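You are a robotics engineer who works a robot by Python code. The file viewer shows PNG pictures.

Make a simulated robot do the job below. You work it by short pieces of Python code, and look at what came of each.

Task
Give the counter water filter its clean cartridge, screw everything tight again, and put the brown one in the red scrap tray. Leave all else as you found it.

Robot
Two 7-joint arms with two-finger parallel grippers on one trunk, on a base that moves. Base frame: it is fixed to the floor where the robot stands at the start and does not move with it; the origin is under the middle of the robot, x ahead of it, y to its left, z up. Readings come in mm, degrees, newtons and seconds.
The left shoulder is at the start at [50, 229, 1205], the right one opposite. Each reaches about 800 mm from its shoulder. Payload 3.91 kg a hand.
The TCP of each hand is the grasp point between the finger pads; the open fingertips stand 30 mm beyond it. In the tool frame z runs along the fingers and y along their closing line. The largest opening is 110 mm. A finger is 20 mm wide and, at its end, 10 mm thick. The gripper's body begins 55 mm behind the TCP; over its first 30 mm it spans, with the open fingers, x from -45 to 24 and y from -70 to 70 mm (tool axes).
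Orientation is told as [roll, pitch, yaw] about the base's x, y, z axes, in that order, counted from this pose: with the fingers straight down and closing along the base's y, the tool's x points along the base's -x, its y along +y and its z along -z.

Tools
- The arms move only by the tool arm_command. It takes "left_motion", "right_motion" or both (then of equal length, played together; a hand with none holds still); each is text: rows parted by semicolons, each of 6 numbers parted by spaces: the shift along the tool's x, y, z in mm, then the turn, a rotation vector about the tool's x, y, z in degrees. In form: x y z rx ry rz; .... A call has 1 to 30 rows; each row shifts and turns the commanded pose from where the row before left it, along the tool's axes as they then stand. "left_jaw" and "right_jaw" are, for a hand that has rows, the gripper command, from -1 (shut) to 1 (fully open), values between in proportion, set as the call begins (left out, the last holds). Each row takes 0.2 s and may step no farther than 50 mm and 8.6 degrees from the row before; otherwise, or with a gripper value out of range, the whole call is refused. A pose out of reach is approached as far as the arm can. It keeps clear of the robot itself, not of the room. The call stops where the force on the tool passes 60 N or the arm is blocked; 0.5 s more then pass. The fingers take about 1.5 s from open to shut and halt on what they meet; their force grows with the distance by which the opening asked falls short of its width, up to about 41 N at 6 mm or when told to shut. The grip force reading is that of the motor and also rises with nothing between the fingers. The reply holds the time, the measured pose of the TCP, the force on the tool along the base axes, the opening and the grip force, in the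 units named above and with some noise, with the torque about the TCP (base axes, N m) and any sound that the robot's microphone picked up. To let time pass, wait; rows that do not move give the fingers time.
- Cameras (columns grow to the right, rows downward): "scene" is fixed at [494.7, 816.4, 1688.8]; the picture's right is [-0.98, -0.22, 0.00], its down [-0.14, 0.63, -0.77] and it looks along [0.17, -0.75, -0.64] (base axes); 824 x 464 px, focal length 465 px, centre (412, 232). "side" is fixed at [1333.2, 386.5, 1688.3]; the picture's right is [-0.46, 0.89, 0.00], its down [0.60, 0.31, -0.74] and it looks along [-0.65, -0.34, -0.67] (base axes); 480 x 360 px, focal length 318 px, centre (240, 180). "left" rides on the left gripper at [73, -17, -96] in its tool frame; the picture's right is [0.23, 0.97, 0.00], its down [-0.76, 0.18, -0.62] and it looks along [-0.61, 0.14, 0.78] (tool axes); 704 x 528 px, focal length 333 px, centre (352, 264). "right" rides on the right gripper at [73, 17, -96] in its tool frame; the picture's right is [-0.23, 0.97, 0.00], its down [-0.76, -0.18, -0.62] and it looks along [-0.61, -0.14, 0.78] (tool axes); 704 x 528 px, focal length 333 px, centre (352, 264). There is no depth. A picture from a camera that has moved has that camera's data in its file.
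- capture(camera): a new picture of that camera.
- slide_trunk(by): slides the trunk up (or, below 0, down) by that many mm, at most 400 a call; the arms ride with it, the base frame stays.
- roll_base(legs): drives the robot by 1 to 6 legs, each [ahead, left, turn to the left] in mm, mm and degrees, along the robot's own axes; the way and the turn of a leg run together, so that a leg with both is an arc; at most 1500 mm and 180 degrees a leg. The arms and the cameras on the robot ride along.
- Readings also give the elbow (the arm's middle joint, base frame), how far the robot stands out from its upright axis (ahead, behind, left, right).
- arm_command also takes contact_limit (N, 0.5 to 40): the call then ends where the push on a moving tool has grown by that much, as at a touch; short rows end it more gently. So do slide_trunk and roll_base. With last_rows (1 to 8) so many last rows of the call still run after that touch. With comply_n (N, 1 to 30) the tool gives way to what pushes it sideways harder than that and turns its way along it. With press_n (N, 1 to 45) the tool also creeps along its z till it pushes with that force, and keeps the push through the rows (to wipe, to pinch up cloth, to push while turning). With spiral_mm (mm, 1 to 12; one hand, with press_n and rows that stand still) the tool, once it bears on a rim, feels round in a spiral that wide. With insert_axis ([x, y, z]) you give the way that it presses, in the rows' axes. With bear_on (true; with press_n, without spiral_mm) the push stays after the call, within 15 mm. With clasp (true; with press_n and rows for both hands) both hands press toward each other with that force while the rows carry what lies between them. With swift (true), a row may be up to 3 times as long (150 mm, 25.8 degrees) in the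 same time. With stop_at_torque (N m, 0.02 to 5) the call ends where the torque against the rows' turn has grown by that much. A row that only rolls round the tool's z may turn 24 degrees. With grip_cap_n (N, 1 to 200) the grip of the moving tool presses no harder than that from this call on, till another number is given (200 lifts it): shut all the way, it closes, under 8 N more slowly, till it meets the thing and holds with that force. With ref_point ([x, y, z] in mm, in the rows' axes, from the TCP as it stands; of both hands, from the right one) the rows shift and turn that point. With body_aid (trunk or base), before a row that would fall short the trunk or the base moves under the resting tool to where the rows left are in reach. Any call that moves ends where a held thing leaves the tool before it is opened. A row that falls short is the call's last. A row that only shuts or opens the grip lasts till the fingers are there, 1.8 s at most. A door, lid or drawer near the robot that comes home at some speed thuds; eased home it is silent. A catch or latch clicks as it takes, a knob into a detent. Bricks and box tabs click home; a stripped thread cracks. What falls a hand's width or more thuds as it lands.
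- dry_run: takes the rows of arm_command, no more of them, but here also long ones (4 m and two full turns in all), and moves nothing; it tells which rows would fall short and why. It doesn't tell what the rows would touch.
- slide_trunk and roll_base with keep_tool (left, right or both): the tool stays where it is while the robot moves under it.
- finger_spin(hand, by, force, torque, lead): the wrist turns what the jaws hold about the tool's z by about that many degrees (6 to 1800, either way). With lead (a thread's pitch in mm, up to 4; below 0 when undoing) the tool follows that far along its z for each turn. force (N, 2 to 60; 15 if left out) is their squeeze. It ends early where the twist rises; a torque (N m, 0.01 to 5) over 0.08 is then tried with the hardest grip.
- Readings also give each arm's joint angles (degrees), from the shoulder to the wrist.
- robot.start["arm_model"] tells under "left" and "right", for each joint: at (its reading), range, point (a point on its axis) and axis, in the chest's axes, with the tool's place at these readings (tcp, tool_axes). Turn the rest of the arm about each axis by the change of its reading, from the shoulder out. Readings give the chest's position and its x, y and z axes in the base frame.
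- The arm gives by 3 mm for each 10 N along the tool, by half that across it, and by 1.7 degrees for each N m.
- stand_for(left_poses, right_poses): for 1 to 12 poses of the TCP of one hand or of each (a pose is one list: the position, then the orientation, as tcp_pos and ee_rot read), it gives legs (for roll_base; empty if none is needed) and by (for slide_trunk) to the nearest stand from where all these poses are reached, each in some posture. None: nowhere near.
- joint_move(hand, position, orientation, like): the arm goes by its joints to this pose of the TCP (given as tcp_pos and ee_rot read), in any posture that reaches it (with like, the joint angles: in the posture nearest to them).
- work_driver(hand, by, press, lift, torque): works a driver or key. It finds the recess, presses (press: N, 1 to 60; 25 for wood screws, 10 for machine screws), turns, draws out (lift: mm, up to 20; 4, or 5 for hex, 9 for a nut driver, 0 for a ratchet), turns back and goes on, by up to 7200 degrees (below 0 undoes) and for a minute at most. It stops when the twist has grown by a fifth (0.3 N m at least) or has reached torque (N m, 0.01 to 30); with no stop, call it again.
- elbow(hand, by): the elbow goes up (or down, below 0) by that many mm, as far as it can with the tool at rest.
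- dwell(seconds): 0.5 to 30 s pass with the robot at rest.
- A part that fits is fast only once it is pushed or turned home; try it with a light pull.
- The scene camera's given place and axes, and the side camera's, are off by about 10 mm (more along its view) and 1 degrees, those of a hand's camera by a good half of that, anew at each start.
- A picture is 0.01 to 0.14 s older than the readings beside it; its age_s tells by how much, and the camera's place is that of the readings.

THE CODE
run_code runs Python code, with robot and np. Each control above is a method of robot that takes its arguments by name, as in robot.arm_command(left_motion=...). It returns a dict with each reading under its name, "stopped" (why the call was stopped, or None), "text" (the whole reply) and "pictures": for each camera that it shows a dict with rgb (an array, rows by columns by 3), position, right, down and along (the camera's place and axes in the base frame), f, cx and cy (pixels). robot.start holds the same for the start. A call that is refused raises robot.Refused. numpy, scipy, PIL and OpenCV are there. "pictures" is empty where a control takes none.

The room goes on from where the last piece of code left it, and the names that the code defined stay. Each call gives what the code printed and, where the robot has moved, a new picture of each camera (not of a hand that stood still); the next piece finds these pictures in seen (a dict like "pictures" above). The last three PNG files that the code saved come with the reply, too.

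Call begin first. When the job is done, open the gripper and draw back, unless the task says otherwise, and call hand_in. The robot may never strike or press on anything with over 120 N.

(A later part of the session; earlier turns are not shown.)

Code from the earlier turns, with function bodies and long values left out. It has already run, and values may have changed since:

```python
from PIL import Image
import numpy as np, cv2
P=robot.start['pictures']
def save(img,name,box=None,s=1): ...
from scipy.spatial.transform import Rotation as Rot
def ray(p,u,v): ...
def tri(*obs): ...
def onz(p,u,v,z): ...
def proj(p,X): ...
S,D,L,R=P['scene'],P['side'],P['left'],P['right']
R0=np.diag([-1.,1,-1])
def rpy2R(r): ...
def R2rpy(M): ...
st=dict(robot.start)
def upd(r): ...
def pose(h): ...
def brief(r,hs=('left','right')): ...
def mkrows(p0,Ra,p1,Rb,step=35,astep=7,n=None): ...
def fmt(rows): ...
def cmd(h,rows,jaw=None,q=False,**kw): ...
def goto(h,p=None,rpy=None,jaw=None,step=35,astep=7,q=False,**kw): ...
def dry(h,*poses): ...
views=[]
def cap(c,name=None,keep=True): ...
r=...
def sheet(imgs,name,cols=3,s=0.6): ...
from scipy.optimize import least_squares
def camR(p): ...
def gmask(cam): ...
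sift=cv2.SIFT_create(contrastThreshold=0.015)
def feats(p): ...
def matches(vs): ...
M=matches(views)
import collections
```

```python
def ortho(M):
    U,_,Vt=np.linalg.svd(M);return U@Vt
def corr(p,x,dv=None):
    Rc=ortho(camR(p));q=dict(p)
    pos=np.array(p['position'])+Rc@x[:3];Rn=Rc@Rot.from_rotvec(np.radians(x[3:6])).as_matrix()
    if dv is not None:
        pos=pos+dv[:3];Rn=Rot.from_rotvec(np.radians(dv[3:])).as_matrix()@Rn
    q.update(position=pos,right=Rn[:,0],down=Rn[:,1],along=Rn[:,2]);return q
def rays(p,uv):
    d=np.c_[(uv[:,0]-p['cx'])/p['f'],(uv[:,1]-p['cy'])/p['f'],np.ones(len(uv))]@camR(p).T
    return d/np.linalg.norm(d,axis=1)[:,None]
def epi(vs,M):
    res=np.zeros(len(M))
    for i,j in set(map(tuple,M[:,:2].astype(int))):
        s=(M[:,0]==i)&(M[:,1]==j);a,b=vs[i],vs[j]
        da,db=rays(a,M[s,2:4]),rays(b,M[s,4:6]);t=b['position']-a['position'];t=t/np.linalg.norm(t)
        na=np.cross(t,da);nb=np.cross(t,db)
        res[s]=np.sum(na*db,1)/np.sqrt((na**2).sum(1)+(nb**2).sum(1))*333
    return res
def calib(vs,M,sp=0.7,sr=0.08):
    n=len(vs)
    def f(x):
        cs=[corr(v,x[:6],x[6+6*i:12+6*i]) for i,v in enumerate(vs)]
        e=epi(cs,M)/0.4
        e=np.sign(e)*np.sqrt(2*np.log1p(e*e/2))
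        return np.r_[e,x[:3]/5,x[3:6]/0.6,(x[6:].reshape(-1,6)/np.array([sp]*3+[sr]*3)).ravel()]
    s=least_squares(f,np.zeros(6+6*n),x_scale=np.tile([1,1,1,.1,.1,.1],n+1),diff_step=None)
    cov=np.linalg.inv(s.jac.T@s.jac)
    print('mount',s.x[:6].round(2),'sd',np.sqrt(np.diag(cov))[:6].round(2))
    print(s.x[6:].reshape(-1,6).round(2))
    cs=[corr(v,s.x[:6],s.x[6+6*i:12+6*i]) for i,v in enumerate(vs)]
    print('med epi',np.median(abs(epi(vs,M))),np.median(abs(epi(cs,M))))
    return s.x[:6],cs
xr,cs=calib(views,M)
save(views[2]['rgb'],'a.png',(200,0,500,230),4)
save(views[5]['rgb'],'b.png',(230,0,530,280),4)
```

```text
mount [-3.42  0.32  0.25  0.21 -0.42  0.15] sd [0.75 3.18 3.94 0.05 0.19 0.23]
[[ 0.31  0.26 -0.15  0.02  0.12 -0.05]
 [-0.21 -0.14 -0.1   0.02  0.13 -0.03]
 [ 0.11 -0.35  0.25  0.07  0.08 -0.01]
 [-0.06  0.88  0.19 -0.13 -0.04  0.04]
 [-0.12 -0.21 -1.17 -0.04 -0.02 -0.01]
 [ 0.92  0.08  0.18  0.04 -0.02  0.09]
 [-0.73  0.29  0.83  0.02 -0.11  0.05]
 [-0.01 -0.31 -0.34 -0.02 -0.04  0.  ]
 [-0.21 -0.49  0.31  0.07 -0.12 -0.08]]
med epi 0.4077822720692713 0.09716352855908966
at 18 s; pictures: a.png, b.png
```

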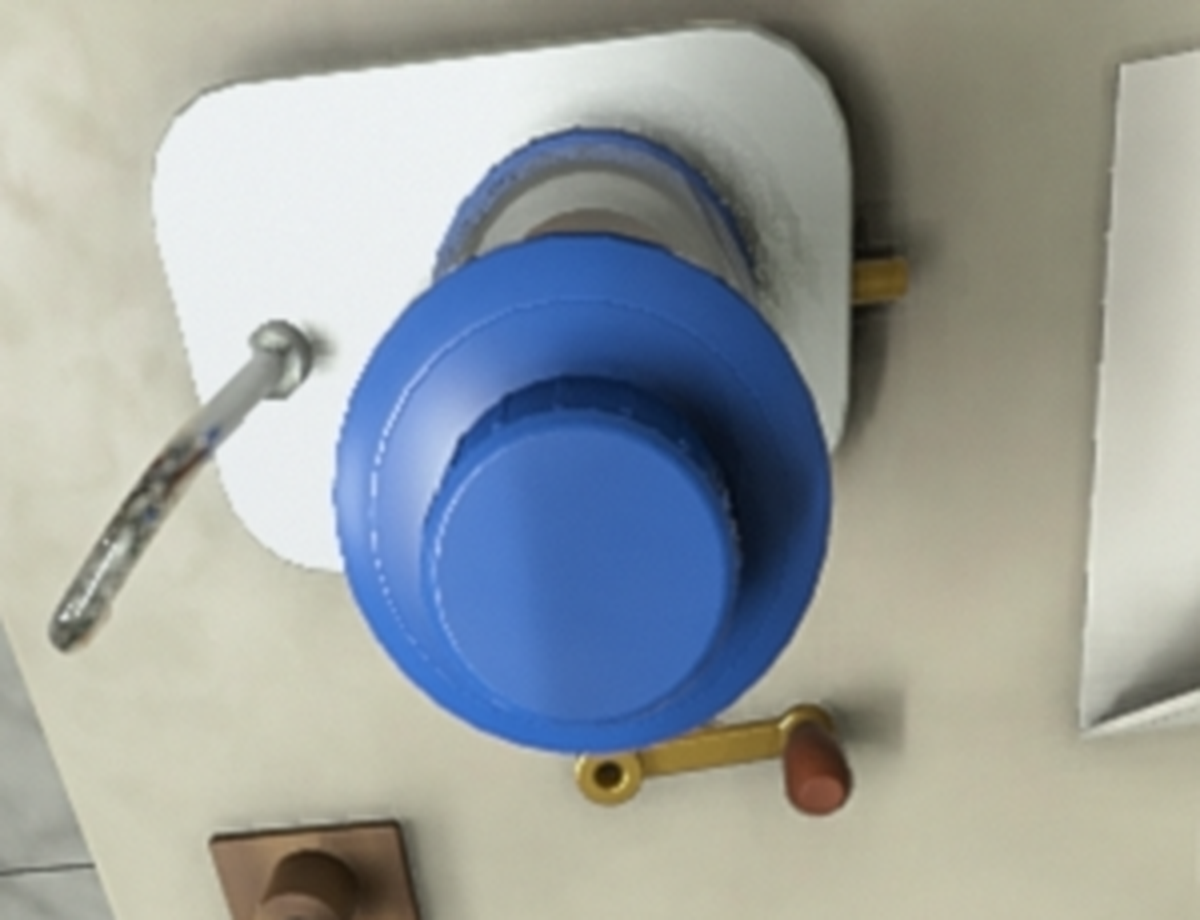

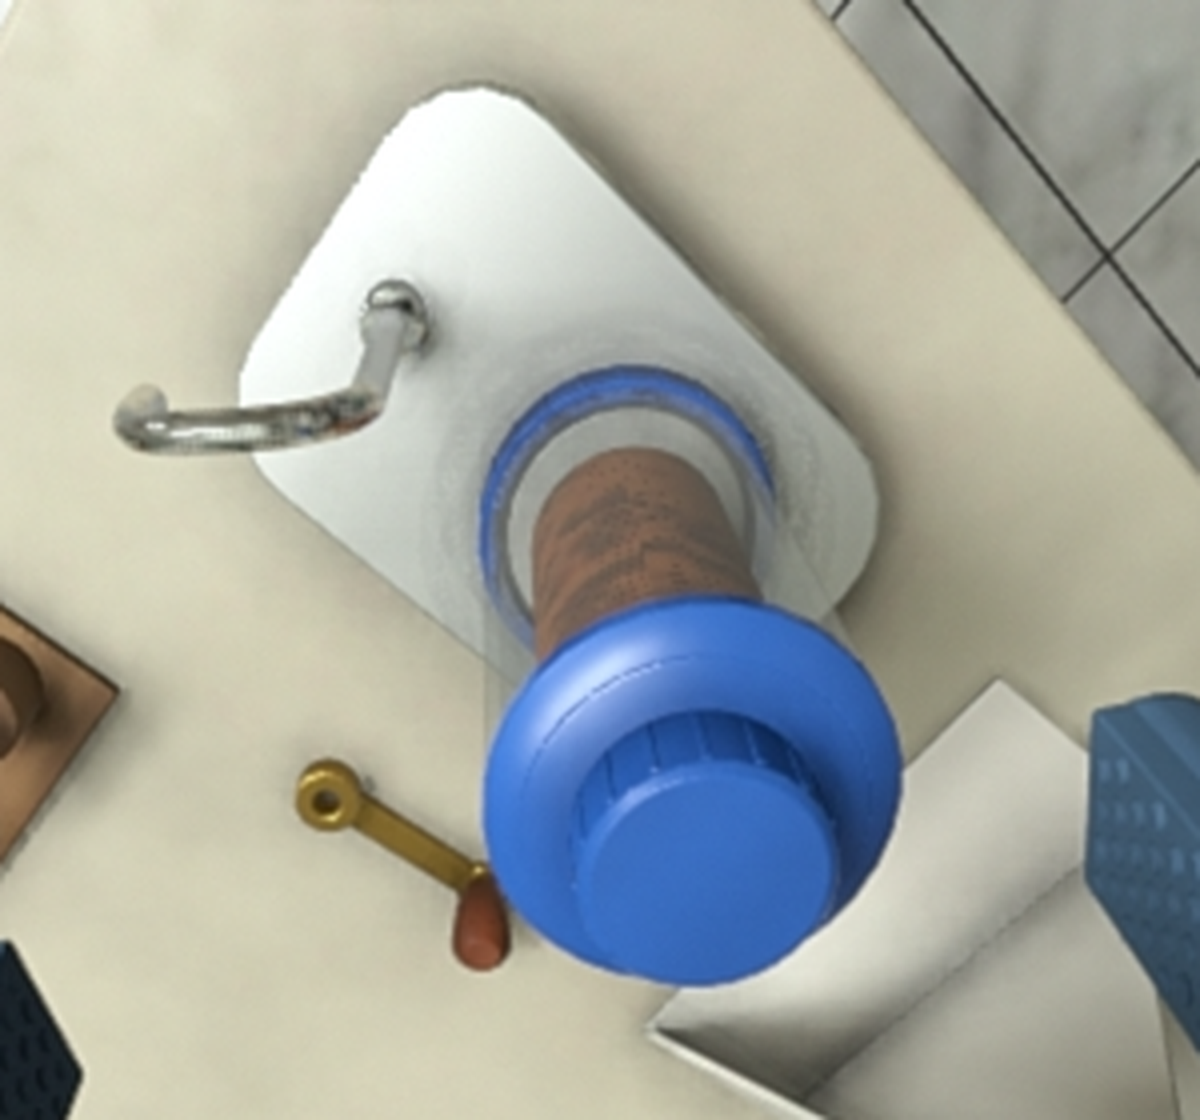

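```python
from scipy.ndimage import map_coordinates,gaussian_filter
def projN(p,X):
    d=(np.atleast_2d(X)-p['position'])@camR(p)
    return np.c_[p['cx']+p['f']*d[:,0]/d[:,2],p['cy']+p['f']*d[:,1]/d[:,2]]
def circ(c,r,n=72):
    a=np.linspace(0,2*np.pi,n,endpoint=False);return np.c_[c[0]+r*np.cos(a),c[1]+r*np.sin(a),np.full(n,c[2])]
def overlay(p,curves,box=None,s=4,name=None,col=(255,0,0)):
    if box is None:
        uv=np.vstack([projN(p,c) for c in curves]);box=(int(uv[:,0].min())-15,int(uv[:,1].min())-15,int(uv[:,0].max())+15,int(uv[:,1].max())+15)
    im=Image.fromarray(p['rgb']).crop(box);im=np.array(im.resize((int(im.width*s),int(im.height*s)),Image.LANCZOS))
    for c in curves:
        for u,v in projN(p,c):
            cv2.circle(im,(int((u-box[0])*s),int((v-box[1])*s)),1,col,-1)
    if name: Image.fromarray(im).save(name)
    return im
def tile(ims,name,cols=3):
    h=max(i.shape[0] for i in ims);w=max(i.shape[1] for i in ims)
    ims=[np.pad(i,((0,h-i.shape[0]),(0,w-i.shape[1]),(0,0))) for i in ims]
    while len(ims)%cols: ims.append(np.zeros_like(ims[0]))
    Image.fromarray(np.vstack([np.hstack(ims[i:i+cols]) for i in range(0,len(ims),cols)])).save(name)
print('knob top',tri((cs[2],200+582/4,570/4),(cs[5],230+707/4,873/4),(cs[0],377,292),(cs[8],344,245)))
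print('crank hole',tri((cs[2],200+607/4,775/4),(cs[5],230+326/4,800/4)))
print('board foot corner',tri((cs[2],200+1082/4,735/4),(cs[5],230+648/4,1030/4)),tri((cs[2],200+1120/4,65/4),(cs[5],230+1000/4,680/4)))
print('wood corner',tri((cs[2],200+400/4,820/4),(cs[5],230+120/4,690/4)))
print('spout foot',tri((cs[2],200+280/4,360/4),(cs[5],230+394/4,316/4)))
print('spout tip',tri((cs[2],200+70/4,625/4),(cs[5],230+142/4,415/4)))
k=tri((cs[2],200+582/4,570/4),(cs[5],230+707/4,873/4),(cs[0],377,292),(cs[8],344,245))[0]
tile([overlay(c,[circ(k,24),circ(k-[0,0,35],45)],s=3) for c in cs],'a.png')
```

```text
knob top (array([ 544.7, -413.5, 1105.4]), [0.5, 0.3, 0.2, 0.6])
crank hole (array([ 685.9, -444.4,  879.8]), [0.4, 0.4])
board foot corner (array([ 710.5, -281.4,  876.3]), [0.8, 0.8]) (array([ 523.5, -266.9,  871.9]), [0.0, 0.0])
wood corner (array([ 691.7, -524.2,  868.7]), [0.2, 0.2])
spout foot (array([ 533.7, -500.9,  898.4]), [0.4, 0.4])
spout tip (array([ 560. , -540.6, 1006.1]), [0.4, 0.4])
at 18 s; pictures: a.png
```

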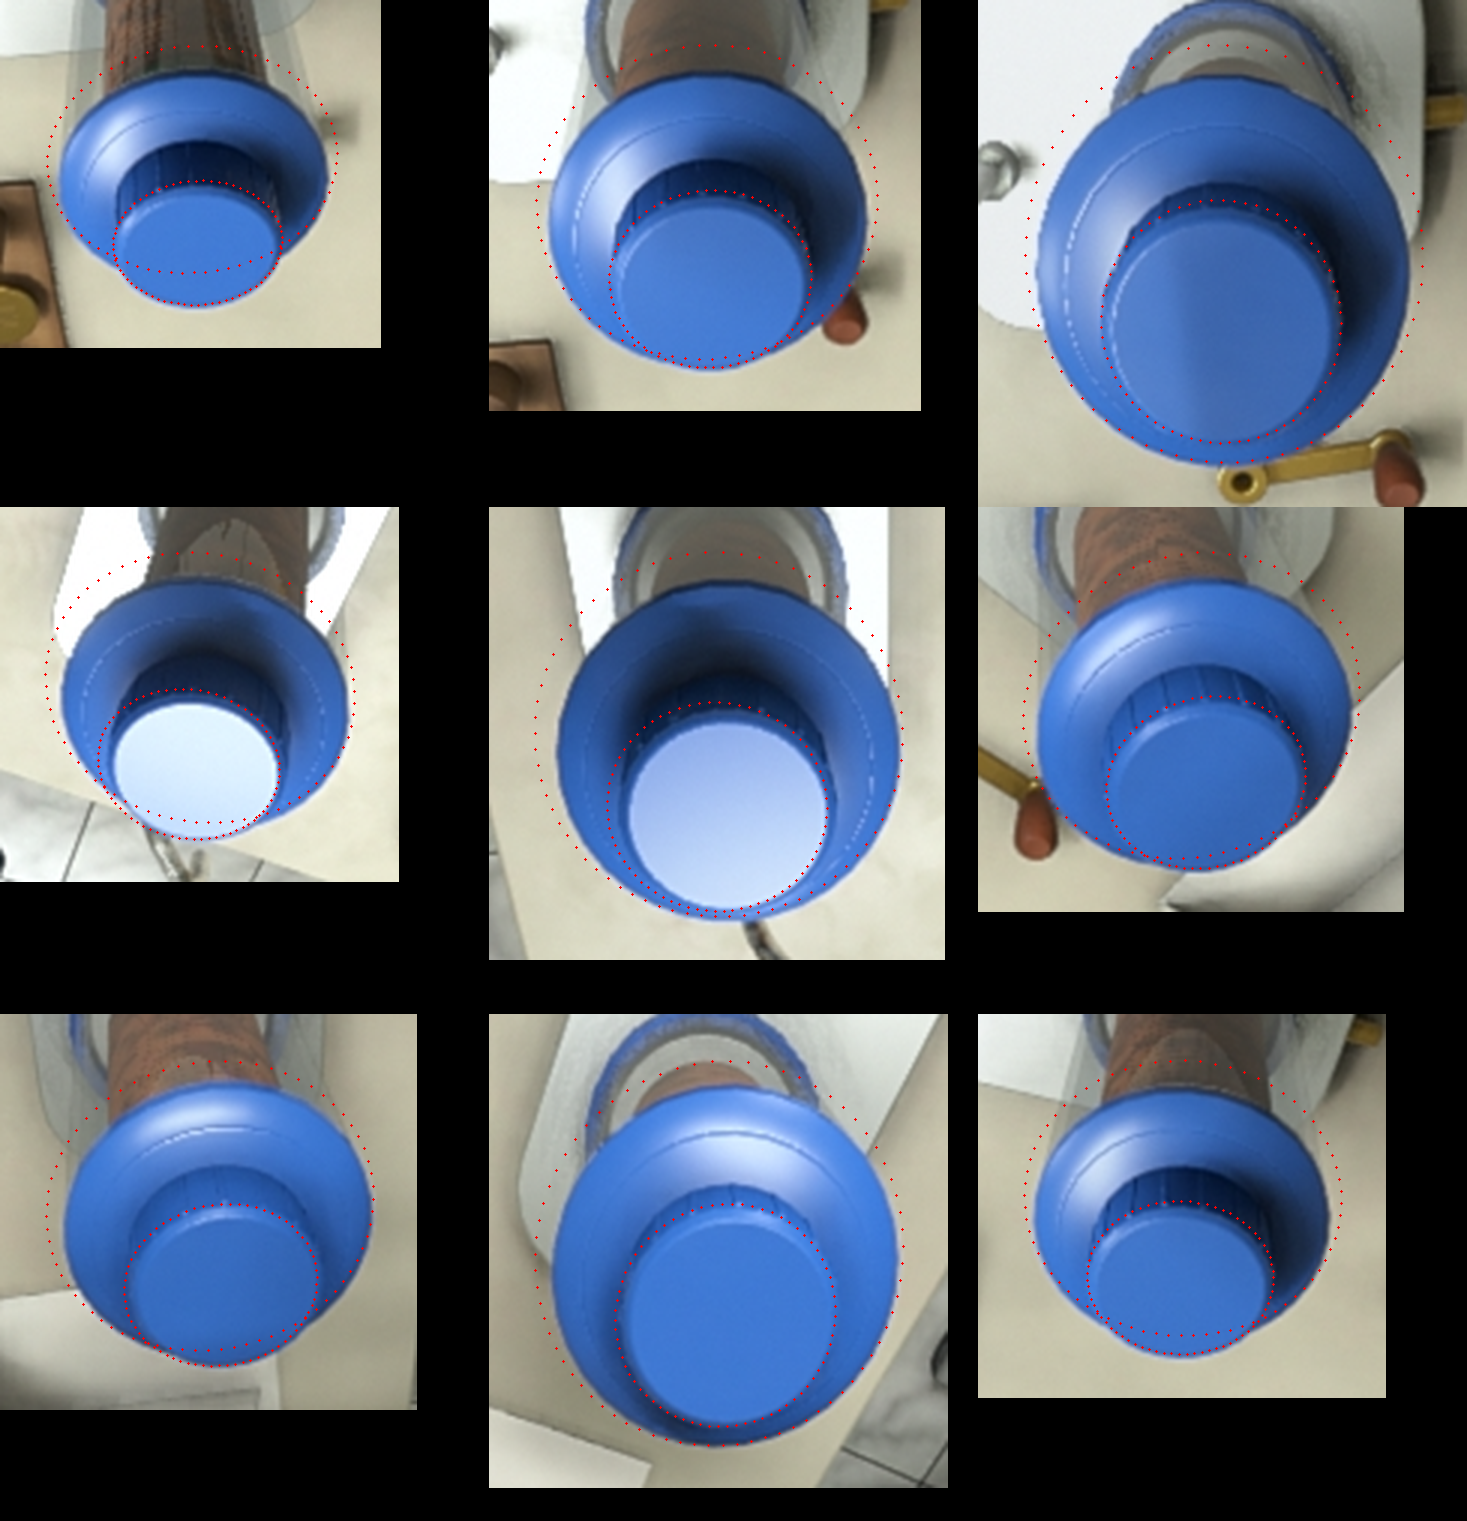

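```python
def edgepts(p,c,r,chan,w=6,n=72,sign=-1,thr=4):
    C=circ(c,r,n);uv=projN(p,C);uv2=projN(p,circ(c,r+0.5,n));t=np.roll(uv,-1,0)-np.roll(uv,1,0)
    nr=np.c_[t[:,1],-t[:,0]];nr/=np.linalg.norm(nr,axis=1)[:,None];nr*=np.sign(np.sum(nr*(uv2-uv),1))[:,None]
    ts=np.arange(-w,w+.01,.1);out=[]
    img=gaussian_filter(chan(p['rgb'].astype(float)),0.6)
    for q,m in zip(uv,nr):
        pts=q+ts[:,None]*m
        if pts.min()<1 or pts[:,0].max()>p['rgb'].shape[1]-2 or pts[:,1].max()>p['rgb'].shape[0]-2: continue
        g=np.gradient(map_coordinates(img,[pts[:,1]-.5,pts[:,0]-.5],order=3,prefilter=False),0.1)
        g=g*sign if sign else abs(g)
        i=g.argmax()
        if g[i]>thr and 0<i<len(ts)-1: out.append(pts[i])
    return np.array(out).reshape(-1,2)
def circres(p,uv,c,r):
    d=rays(p,uv);X=p['position']+d*((c[2]-p['position'][2])/d[:,2])[:,None]
    return np.hypot(X[:,0]-c[0],X[:,1]-c[1])-r
blue=lambda a:a[...,2]-a[...,0]
c0=np.array([545,-413.5,1075,41.])
for it in range(3):
    E=[edgepts(c,c0[:3],c0[3],blue,w=6 if it==0 else 3,thr=8) for c in cs]
    s=least_squares(lambda x:np.concatenate([circres(c,e,x[:3],x[3]) for c,e in zip(cs,E)]),c0,loss='cauchy',f_scale=0.4);c0=s.x
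print(c0,np.median(abs(s.fun)))
vs=views[:9];n=9
def f(x):
    cc=[corr(v,x[:6],x[6+6*i:12+6*i]) for i,v in enumerate(vs)]
    e=np.r_[epi(cc,M)/0.4,np.concatenate([circres(c,e,x[-4:-1],x[-1]) for c,e in zip(cc,E)])/0.5]
    e=np.sign(e)*np.sqrt(2*np.log1p(e*e/2))
    return np.r_[e,x[:3]/4,x[3:6]/0.5,(x[6:-4].reshape(-1,6)/np.array([.6]*3+[.08]*3)).ravel()]
s=least_squares(f,np.r_[xr,np.zeros(54),c0],x_scale=np.r_[np.tile([1,1,1,.1,.1,.1],n+1),1,1,1,1])
sd=np.sqrt(np.diag(np.linalg.inv(s.jac.T@s.jac)))
print(s.x[:6].round(2),sd[:6].round(2),s.x[-4:].round(2),sd[-4:].round(2));print(s.x[6:-4].reshape(-1,6).round(2))
xr=s.x[:6];cs=[corr(v,s.x[:6],s.x[6+6*i:12+6*i]) for i,v in enumerate(vs)];rim=s.x[-4:]
print('knob top',tri((cs[2],200+582/4,570/4),(cs[5],230+707/4,873/4),(cs[0],377,292),(cs[8],344,245)))
print('board foot corner',tri((cs[2],200+1082/4,735/4),(cs[5],230+648/4,1030/4)),tri((cs[2],200+1120/4,65/4),(cs[5],230+1000/4,680/4)))
tile([overlay(c,[circ(rim[:3],rim[3]),circ([rim[0],rim[1],1105],23),circ([rim[0],rim[1],905],42)],s=3) for c in cs[:6]],'a.png')
```

```text
[ 545.41661386 -413.87869248 1078.79395612   41.2838439 ] 0.3609191809911465
[-4.82  0.29  0.02  0.27 -0.38  0.15] [0.57 2.54 3.15 0.05 0.15 0.19] [ 545.06 -414.89 1078.3    41.3 ] [0.28 0.28 4.16 0.2 ]
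[[ 0.44  0.48 -0.18 -0.01  0.13 -0.04]
 [-0.07  0.03 -0.28 -0.01  0.13 -0.01]
 [ 0.22 -0.02  0.17  0.04  0.08  0.01]
 [-0.58  0.41  1.43 -0.14 -0.04  0.07]
 [-0.46 -0.51 -0.16 -0.07  0.01  0.  ]
 [ 0.36  0.48 -0.7   0.02 -0.04  0.09]
 [ 0.17  0.61 -0.02 -0.02 -0.02 -0.03]
 [ 0.32 -1.25 -0.18 -0.06  0.04 -0.04]
 [-0.41 -0.22 -0.07  0.05 -0.13 -0.07]]
knob top (array([ 544.4, -414.6, 1104.9]), [0.5, 0.3, 0.2, 0.6])
board foot corner (array([ 711. , -281.5,  873.7]), [0.8, 0.8]) (array([ 523.1, -267.2,  869.8]), [0.2, 0.2])
at 18 s; pictures: a.png
```

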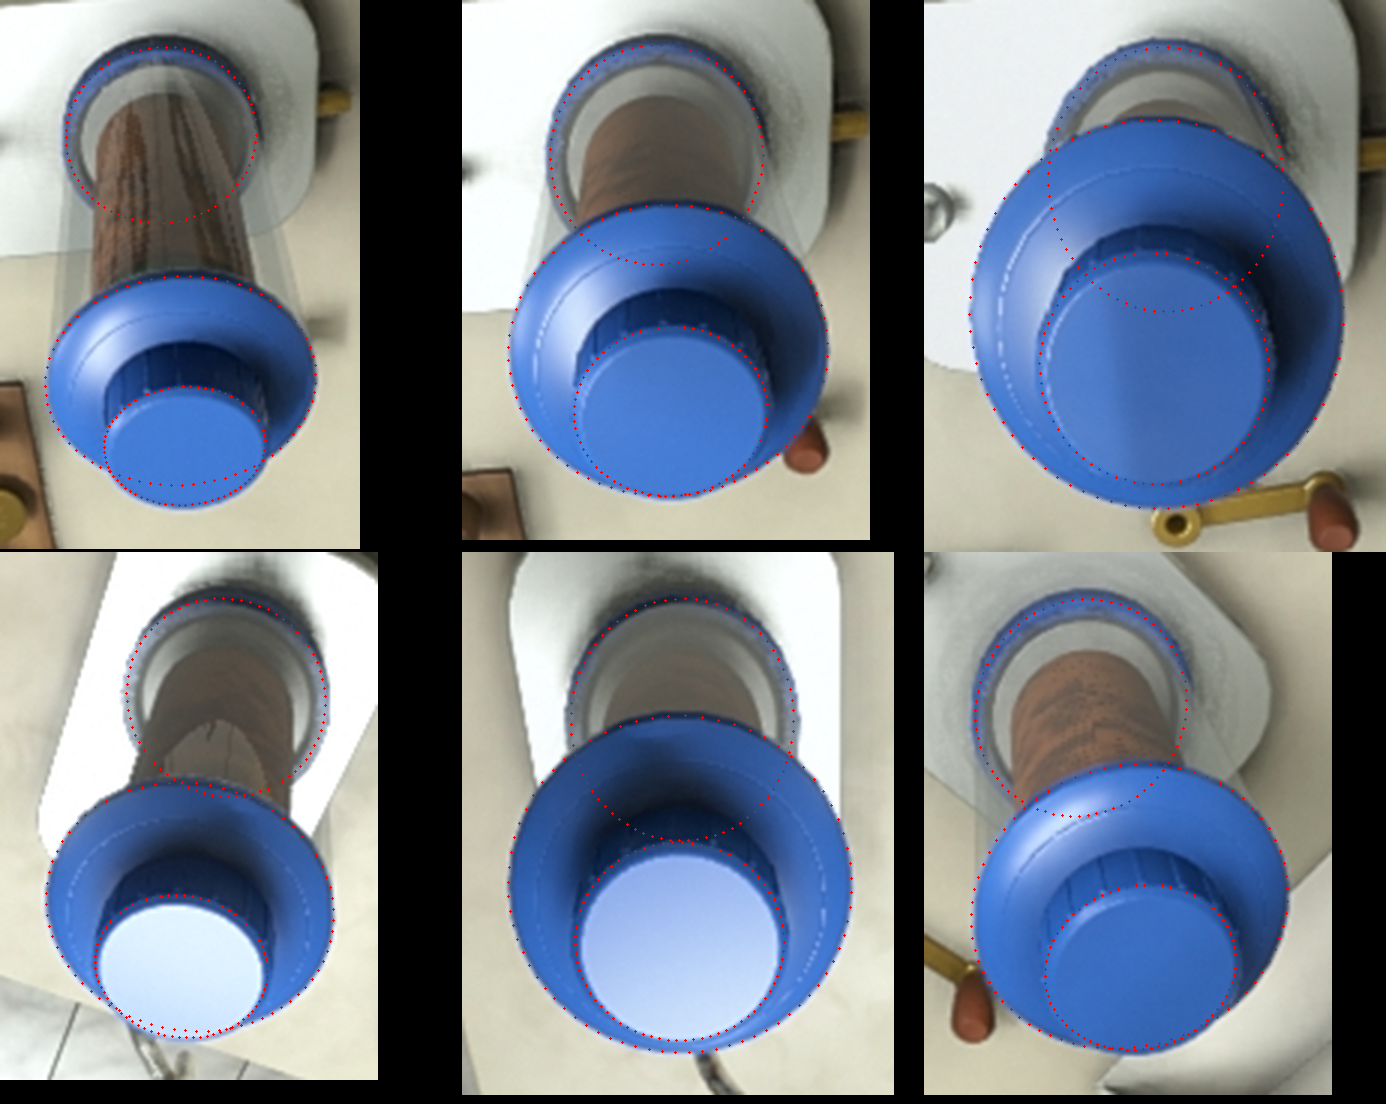

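```python
def orthoimg(p,z,x0,x1,y0,y1,s=2,grid=50):
    xs=np.arange(x1,x0,-1/s);ys=np.arange(y1,y0,-1/s)
    X,Y=np.meshgrid(xs,ys,indexing='ij')
    uv=projN(p,np.c_[X.ravel(),Y.ravel(),np.full(X.size,z)]).reshape(*X.shape,2).astype(np.float32)-.5
    im=cv2.remap(p['rgb'],uv[...,0],uv[...,1],cv2.INTER_CUBIC)
    if grid:
        for x in range(int(np.ceil(x0/grid)*grid),int(x1),grid):
            r=int((x1-x)*s);im[min(r,len(im)-1),::3]=(255,0,0);cv2.putText(im,str(x),(2,r-2),0,.45,(255,0,255),1)
        for y in range(int(np.ceil(y0/grid)*grid),int(y1),grid):
            c=int((y1-y)*s);im[::3,min(c,im.shape[1]-1)]=(255,0,0);cv2.putText(im,str(y),(c+2,12),0,.45,(255,0,255),1)
    return im
tile([orthoimg(cs[i],890,440,660,-580,-320,2.5,20) for i in(1,3,5,6)],'a.png',2)
tile([orthoimg(cs[i],868,380,1080,-680,60,1.1) for i in(2,3)],'b.png',2)
Lc=P['left']
tile([orthoimg(P['scene'],868,380,1250,-650,600,0.8,100)],'c.png',1)
```

```text
at 18 s; pictures: a.png, b.png, c.png
```

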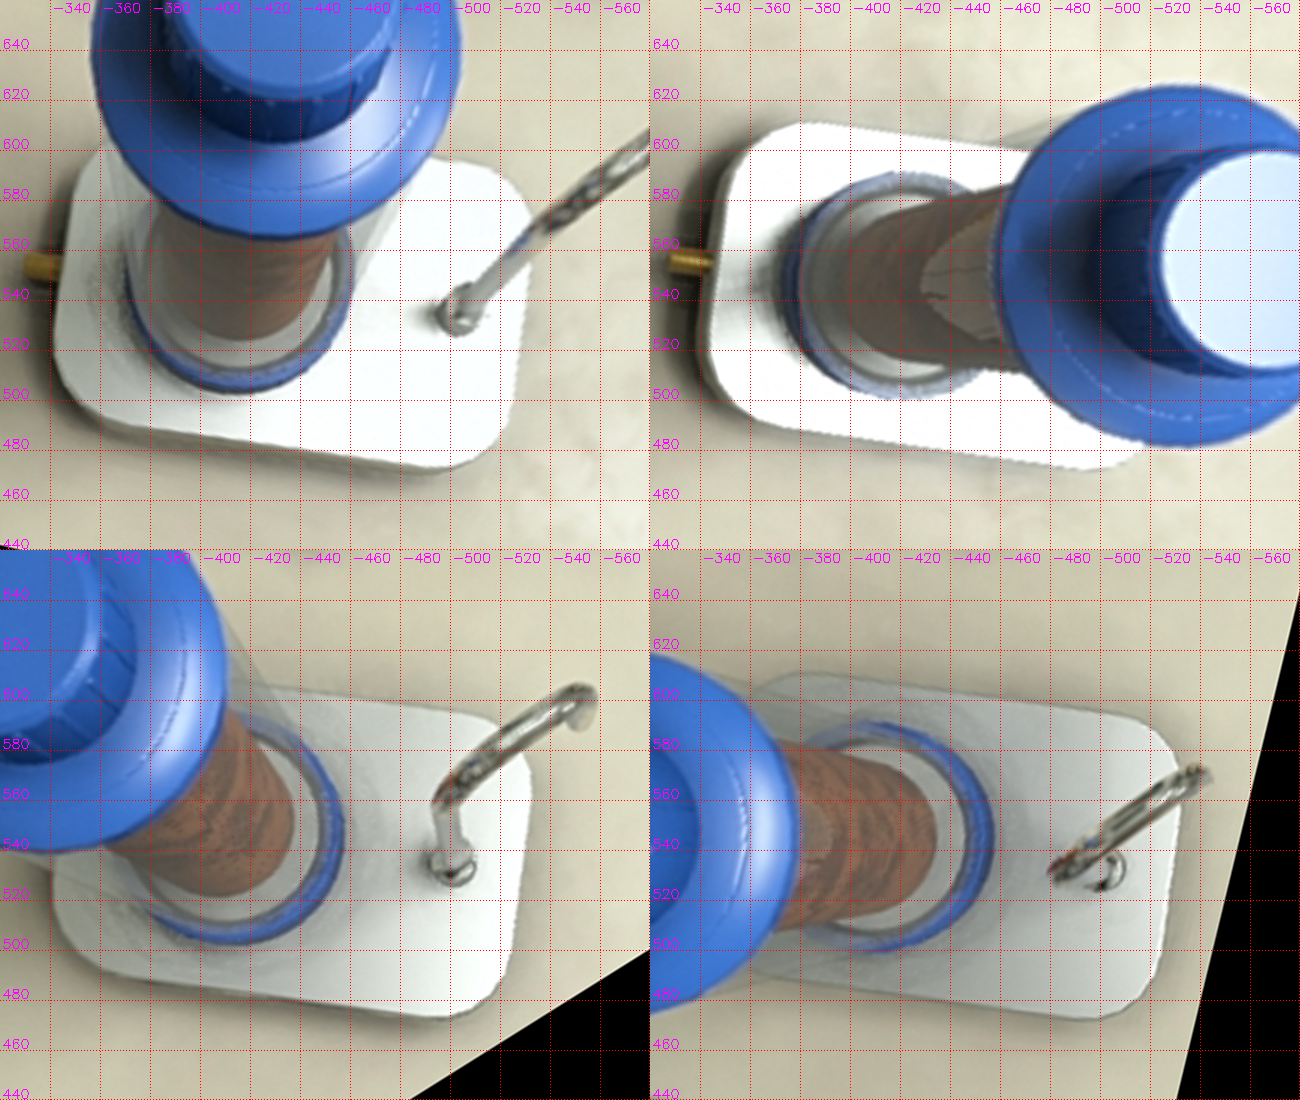

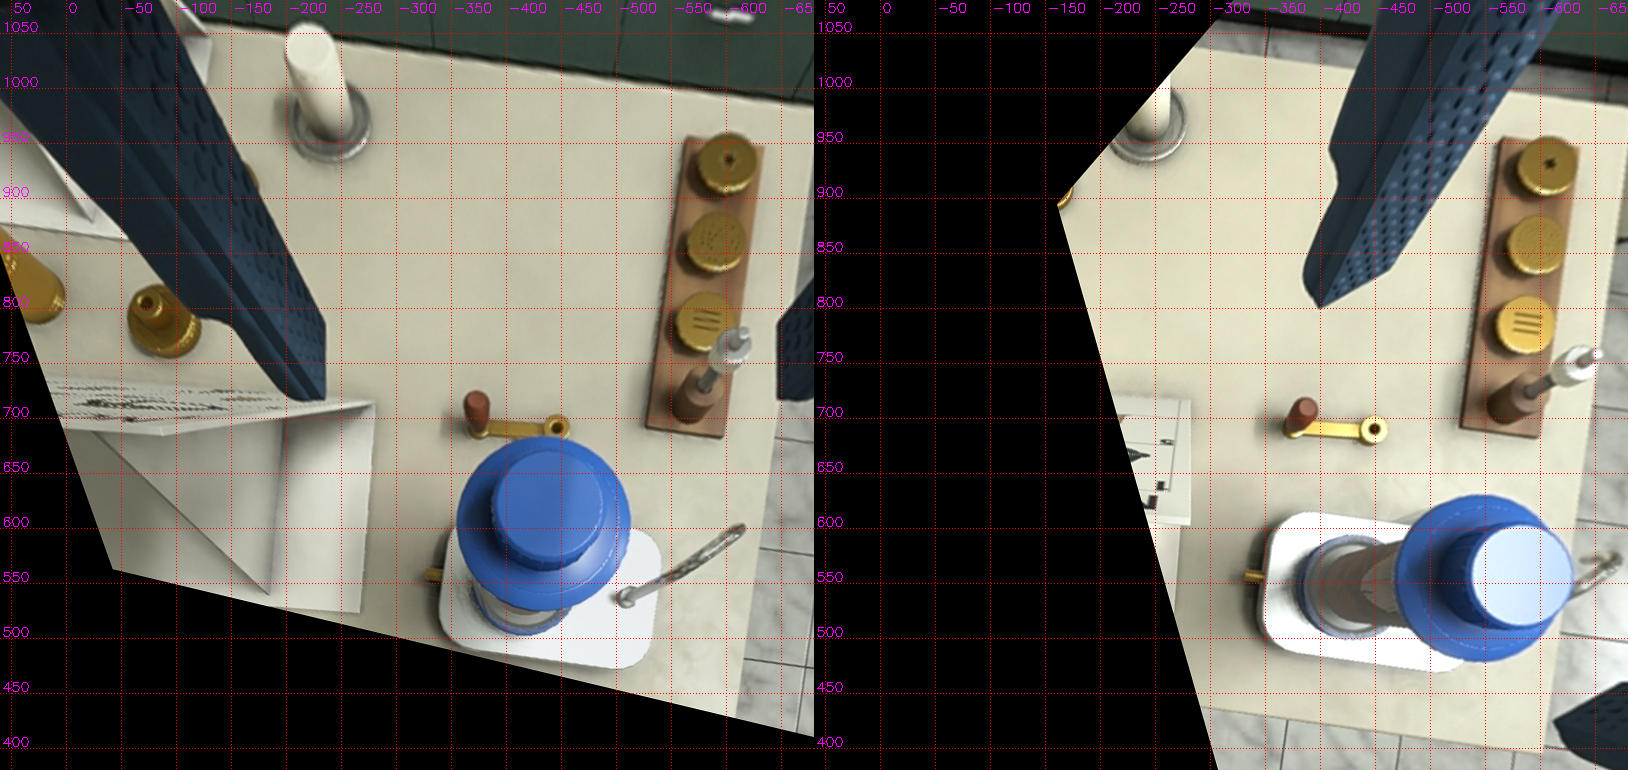

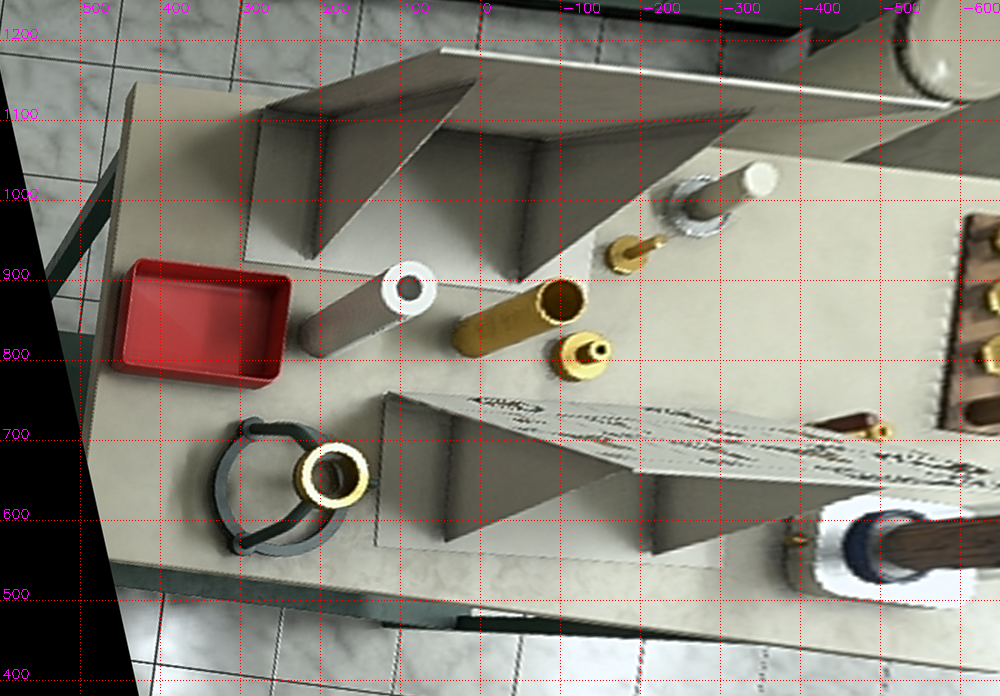

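```python
print('wall base scene',onz(S,573,219,0),onz(S,690,242,0))
print('wall base right',onz(cs[4],(752-528)/.75,(610-396)/.75,0),onz(cs[3],140/.75,(578-396)/.75,0))
tile([orthoimg(cs[i],0,-900,1200,-1700,300,0.35,200) for i in(3,4,6,7)],'a.png',2)
save(cs[6]['rgb'],'b.png',(440,0,704,260),4)
save(cs[7]['rgb'],'c.png',(380,80,704,380),3.5)
print('board top corners',tri((S,472.5,121),(D,177,110.5),(L,24,228)),tri((S,431.5,222),(D,284.5,148.5),(L,444,324.5)))
print('board2 top corners',tri((S,327.5,137.5),(D,150.5,181.5)),tri((S,216,254),(D,291,260.5)))
```

```text
wall base scene [   38.5 -1461.6     0. ] [ -581. -1391.     0.]
wall base right [   19.1 -1411.9     0. ] [    6.6 -1381.2     0. ]
board top corners (array([ 572.5, -266.8, 1133.8]), [15.2, 12.6, 7.9]) (array([ 605.6,  146.4, 1130.9]), [9.2, 7.8, 4.0])
board2 top corners (array([ 907. ,  -99. , 1143.8]), [9.0, 9.0]) (array([ 960.5,  307. , 1133.7]), [1.3, 1.3])
at 18 s; pictures: a.png, b.png, c.png
```

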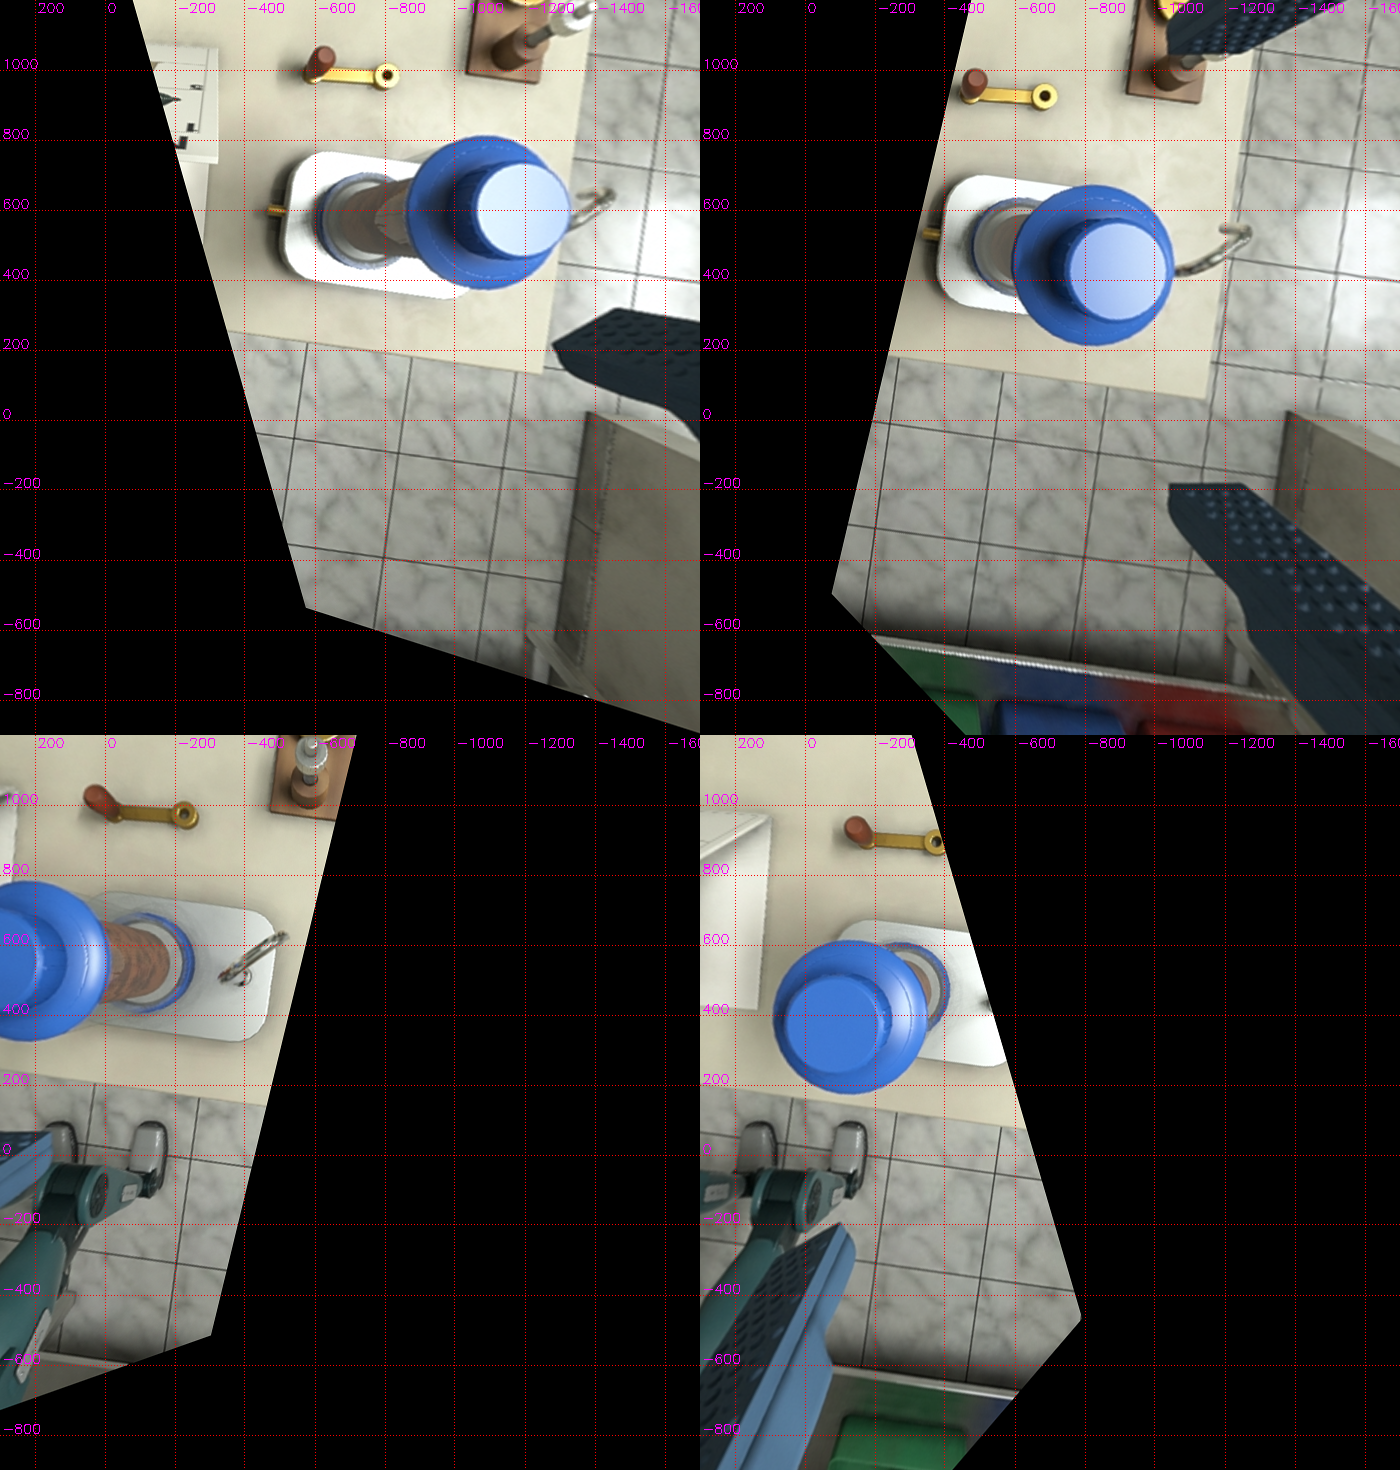

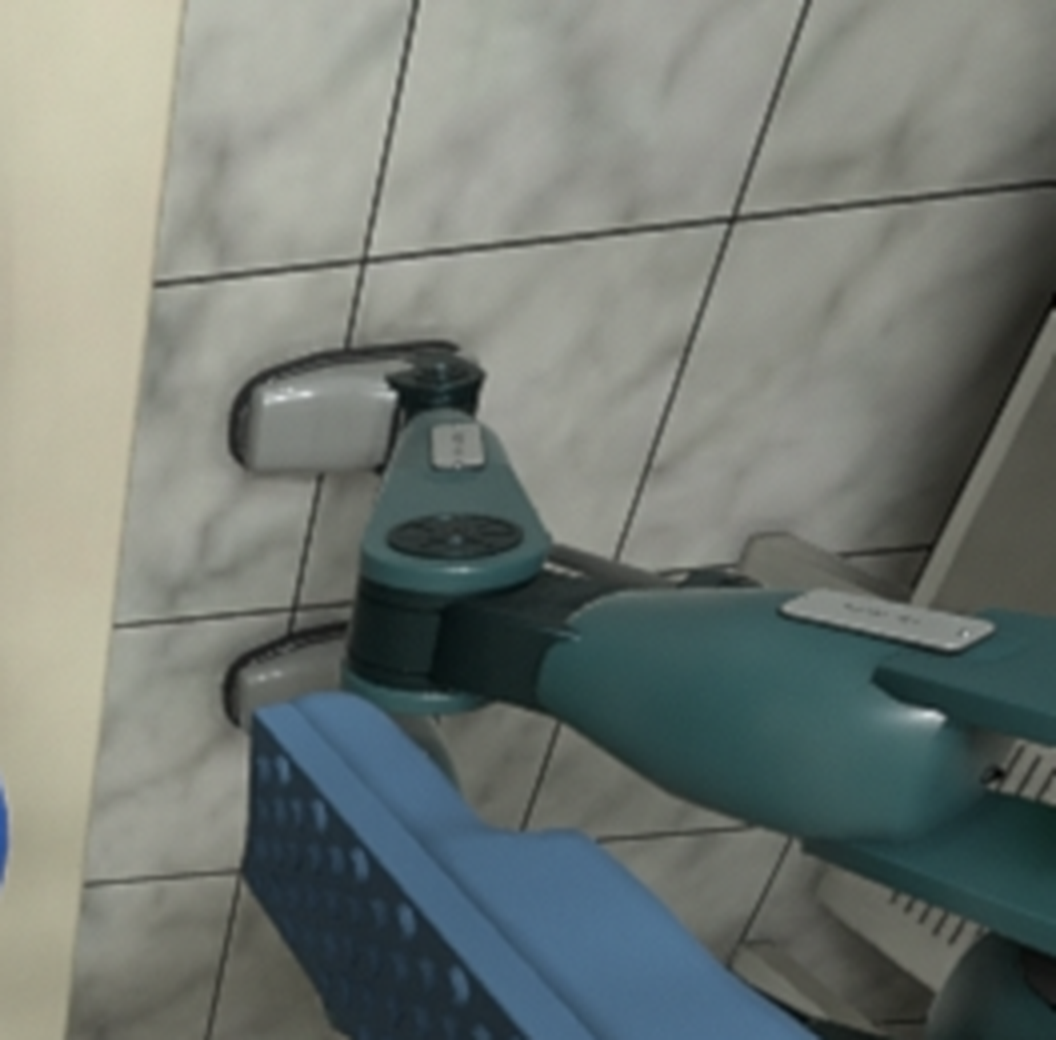

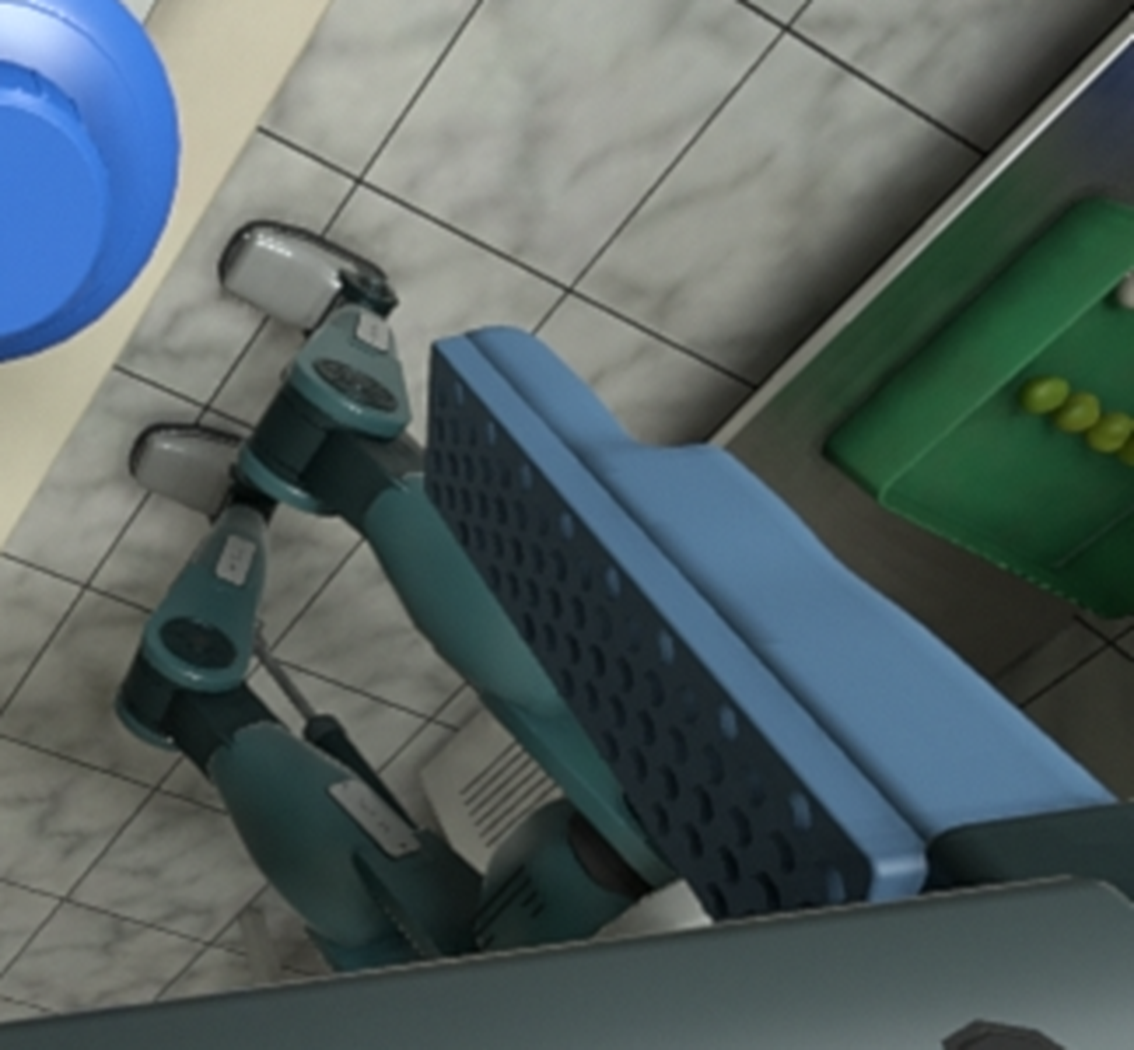

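```python
print('knee',tri((cs[6],440+455/4,535/4),(cs[7],380+355/3.5,385/3.5)))
def zdir(rpy): return rpy2R(rpy)[:,2].round(2)
print(zdir([0,-40,-35]), zdir([0,-40,0]))
RP=[[545,-415,1110,0,0,0],[545,-415,1320,0,0,0],[800,-320,1320,0,0,0],[800,-320,1090,0,0,0],[790,-460,900,0,0,0],[545,-415,1110,0,0,90],[545,-415,1110,0,0,-90]]
LP=[[487,-354,913,0,-40,-35]]
r=robot.stand_for(right_poses=RP);print(r['text'])
r=robot.stand_for(right_poses=RP,left_poses=LP);print(r['text'])
r=robot.stand_for(left_poses=[[825,210,1000,0,0,0],[825,210,1300,0,0,0],[845,365,950,0,0,0]]);print(r['text'])
```

```text
knee (array([ 459.8, -456.7, 1096.8]), [24.2, 24.2])
[ 0.53 -0.37 -0.77] [ 0.64  0.   -0.77]
legs: [[150.0, -150.0, 0.0], [0.0, 0.0, 60.0]]
by: 0.0
legs: None
by: None
legs: [[150.0, 150.0, 0.0], [0.0, 0.0, -60.0]]
by: 0.0
at 18 s; pictures: scene, side
```

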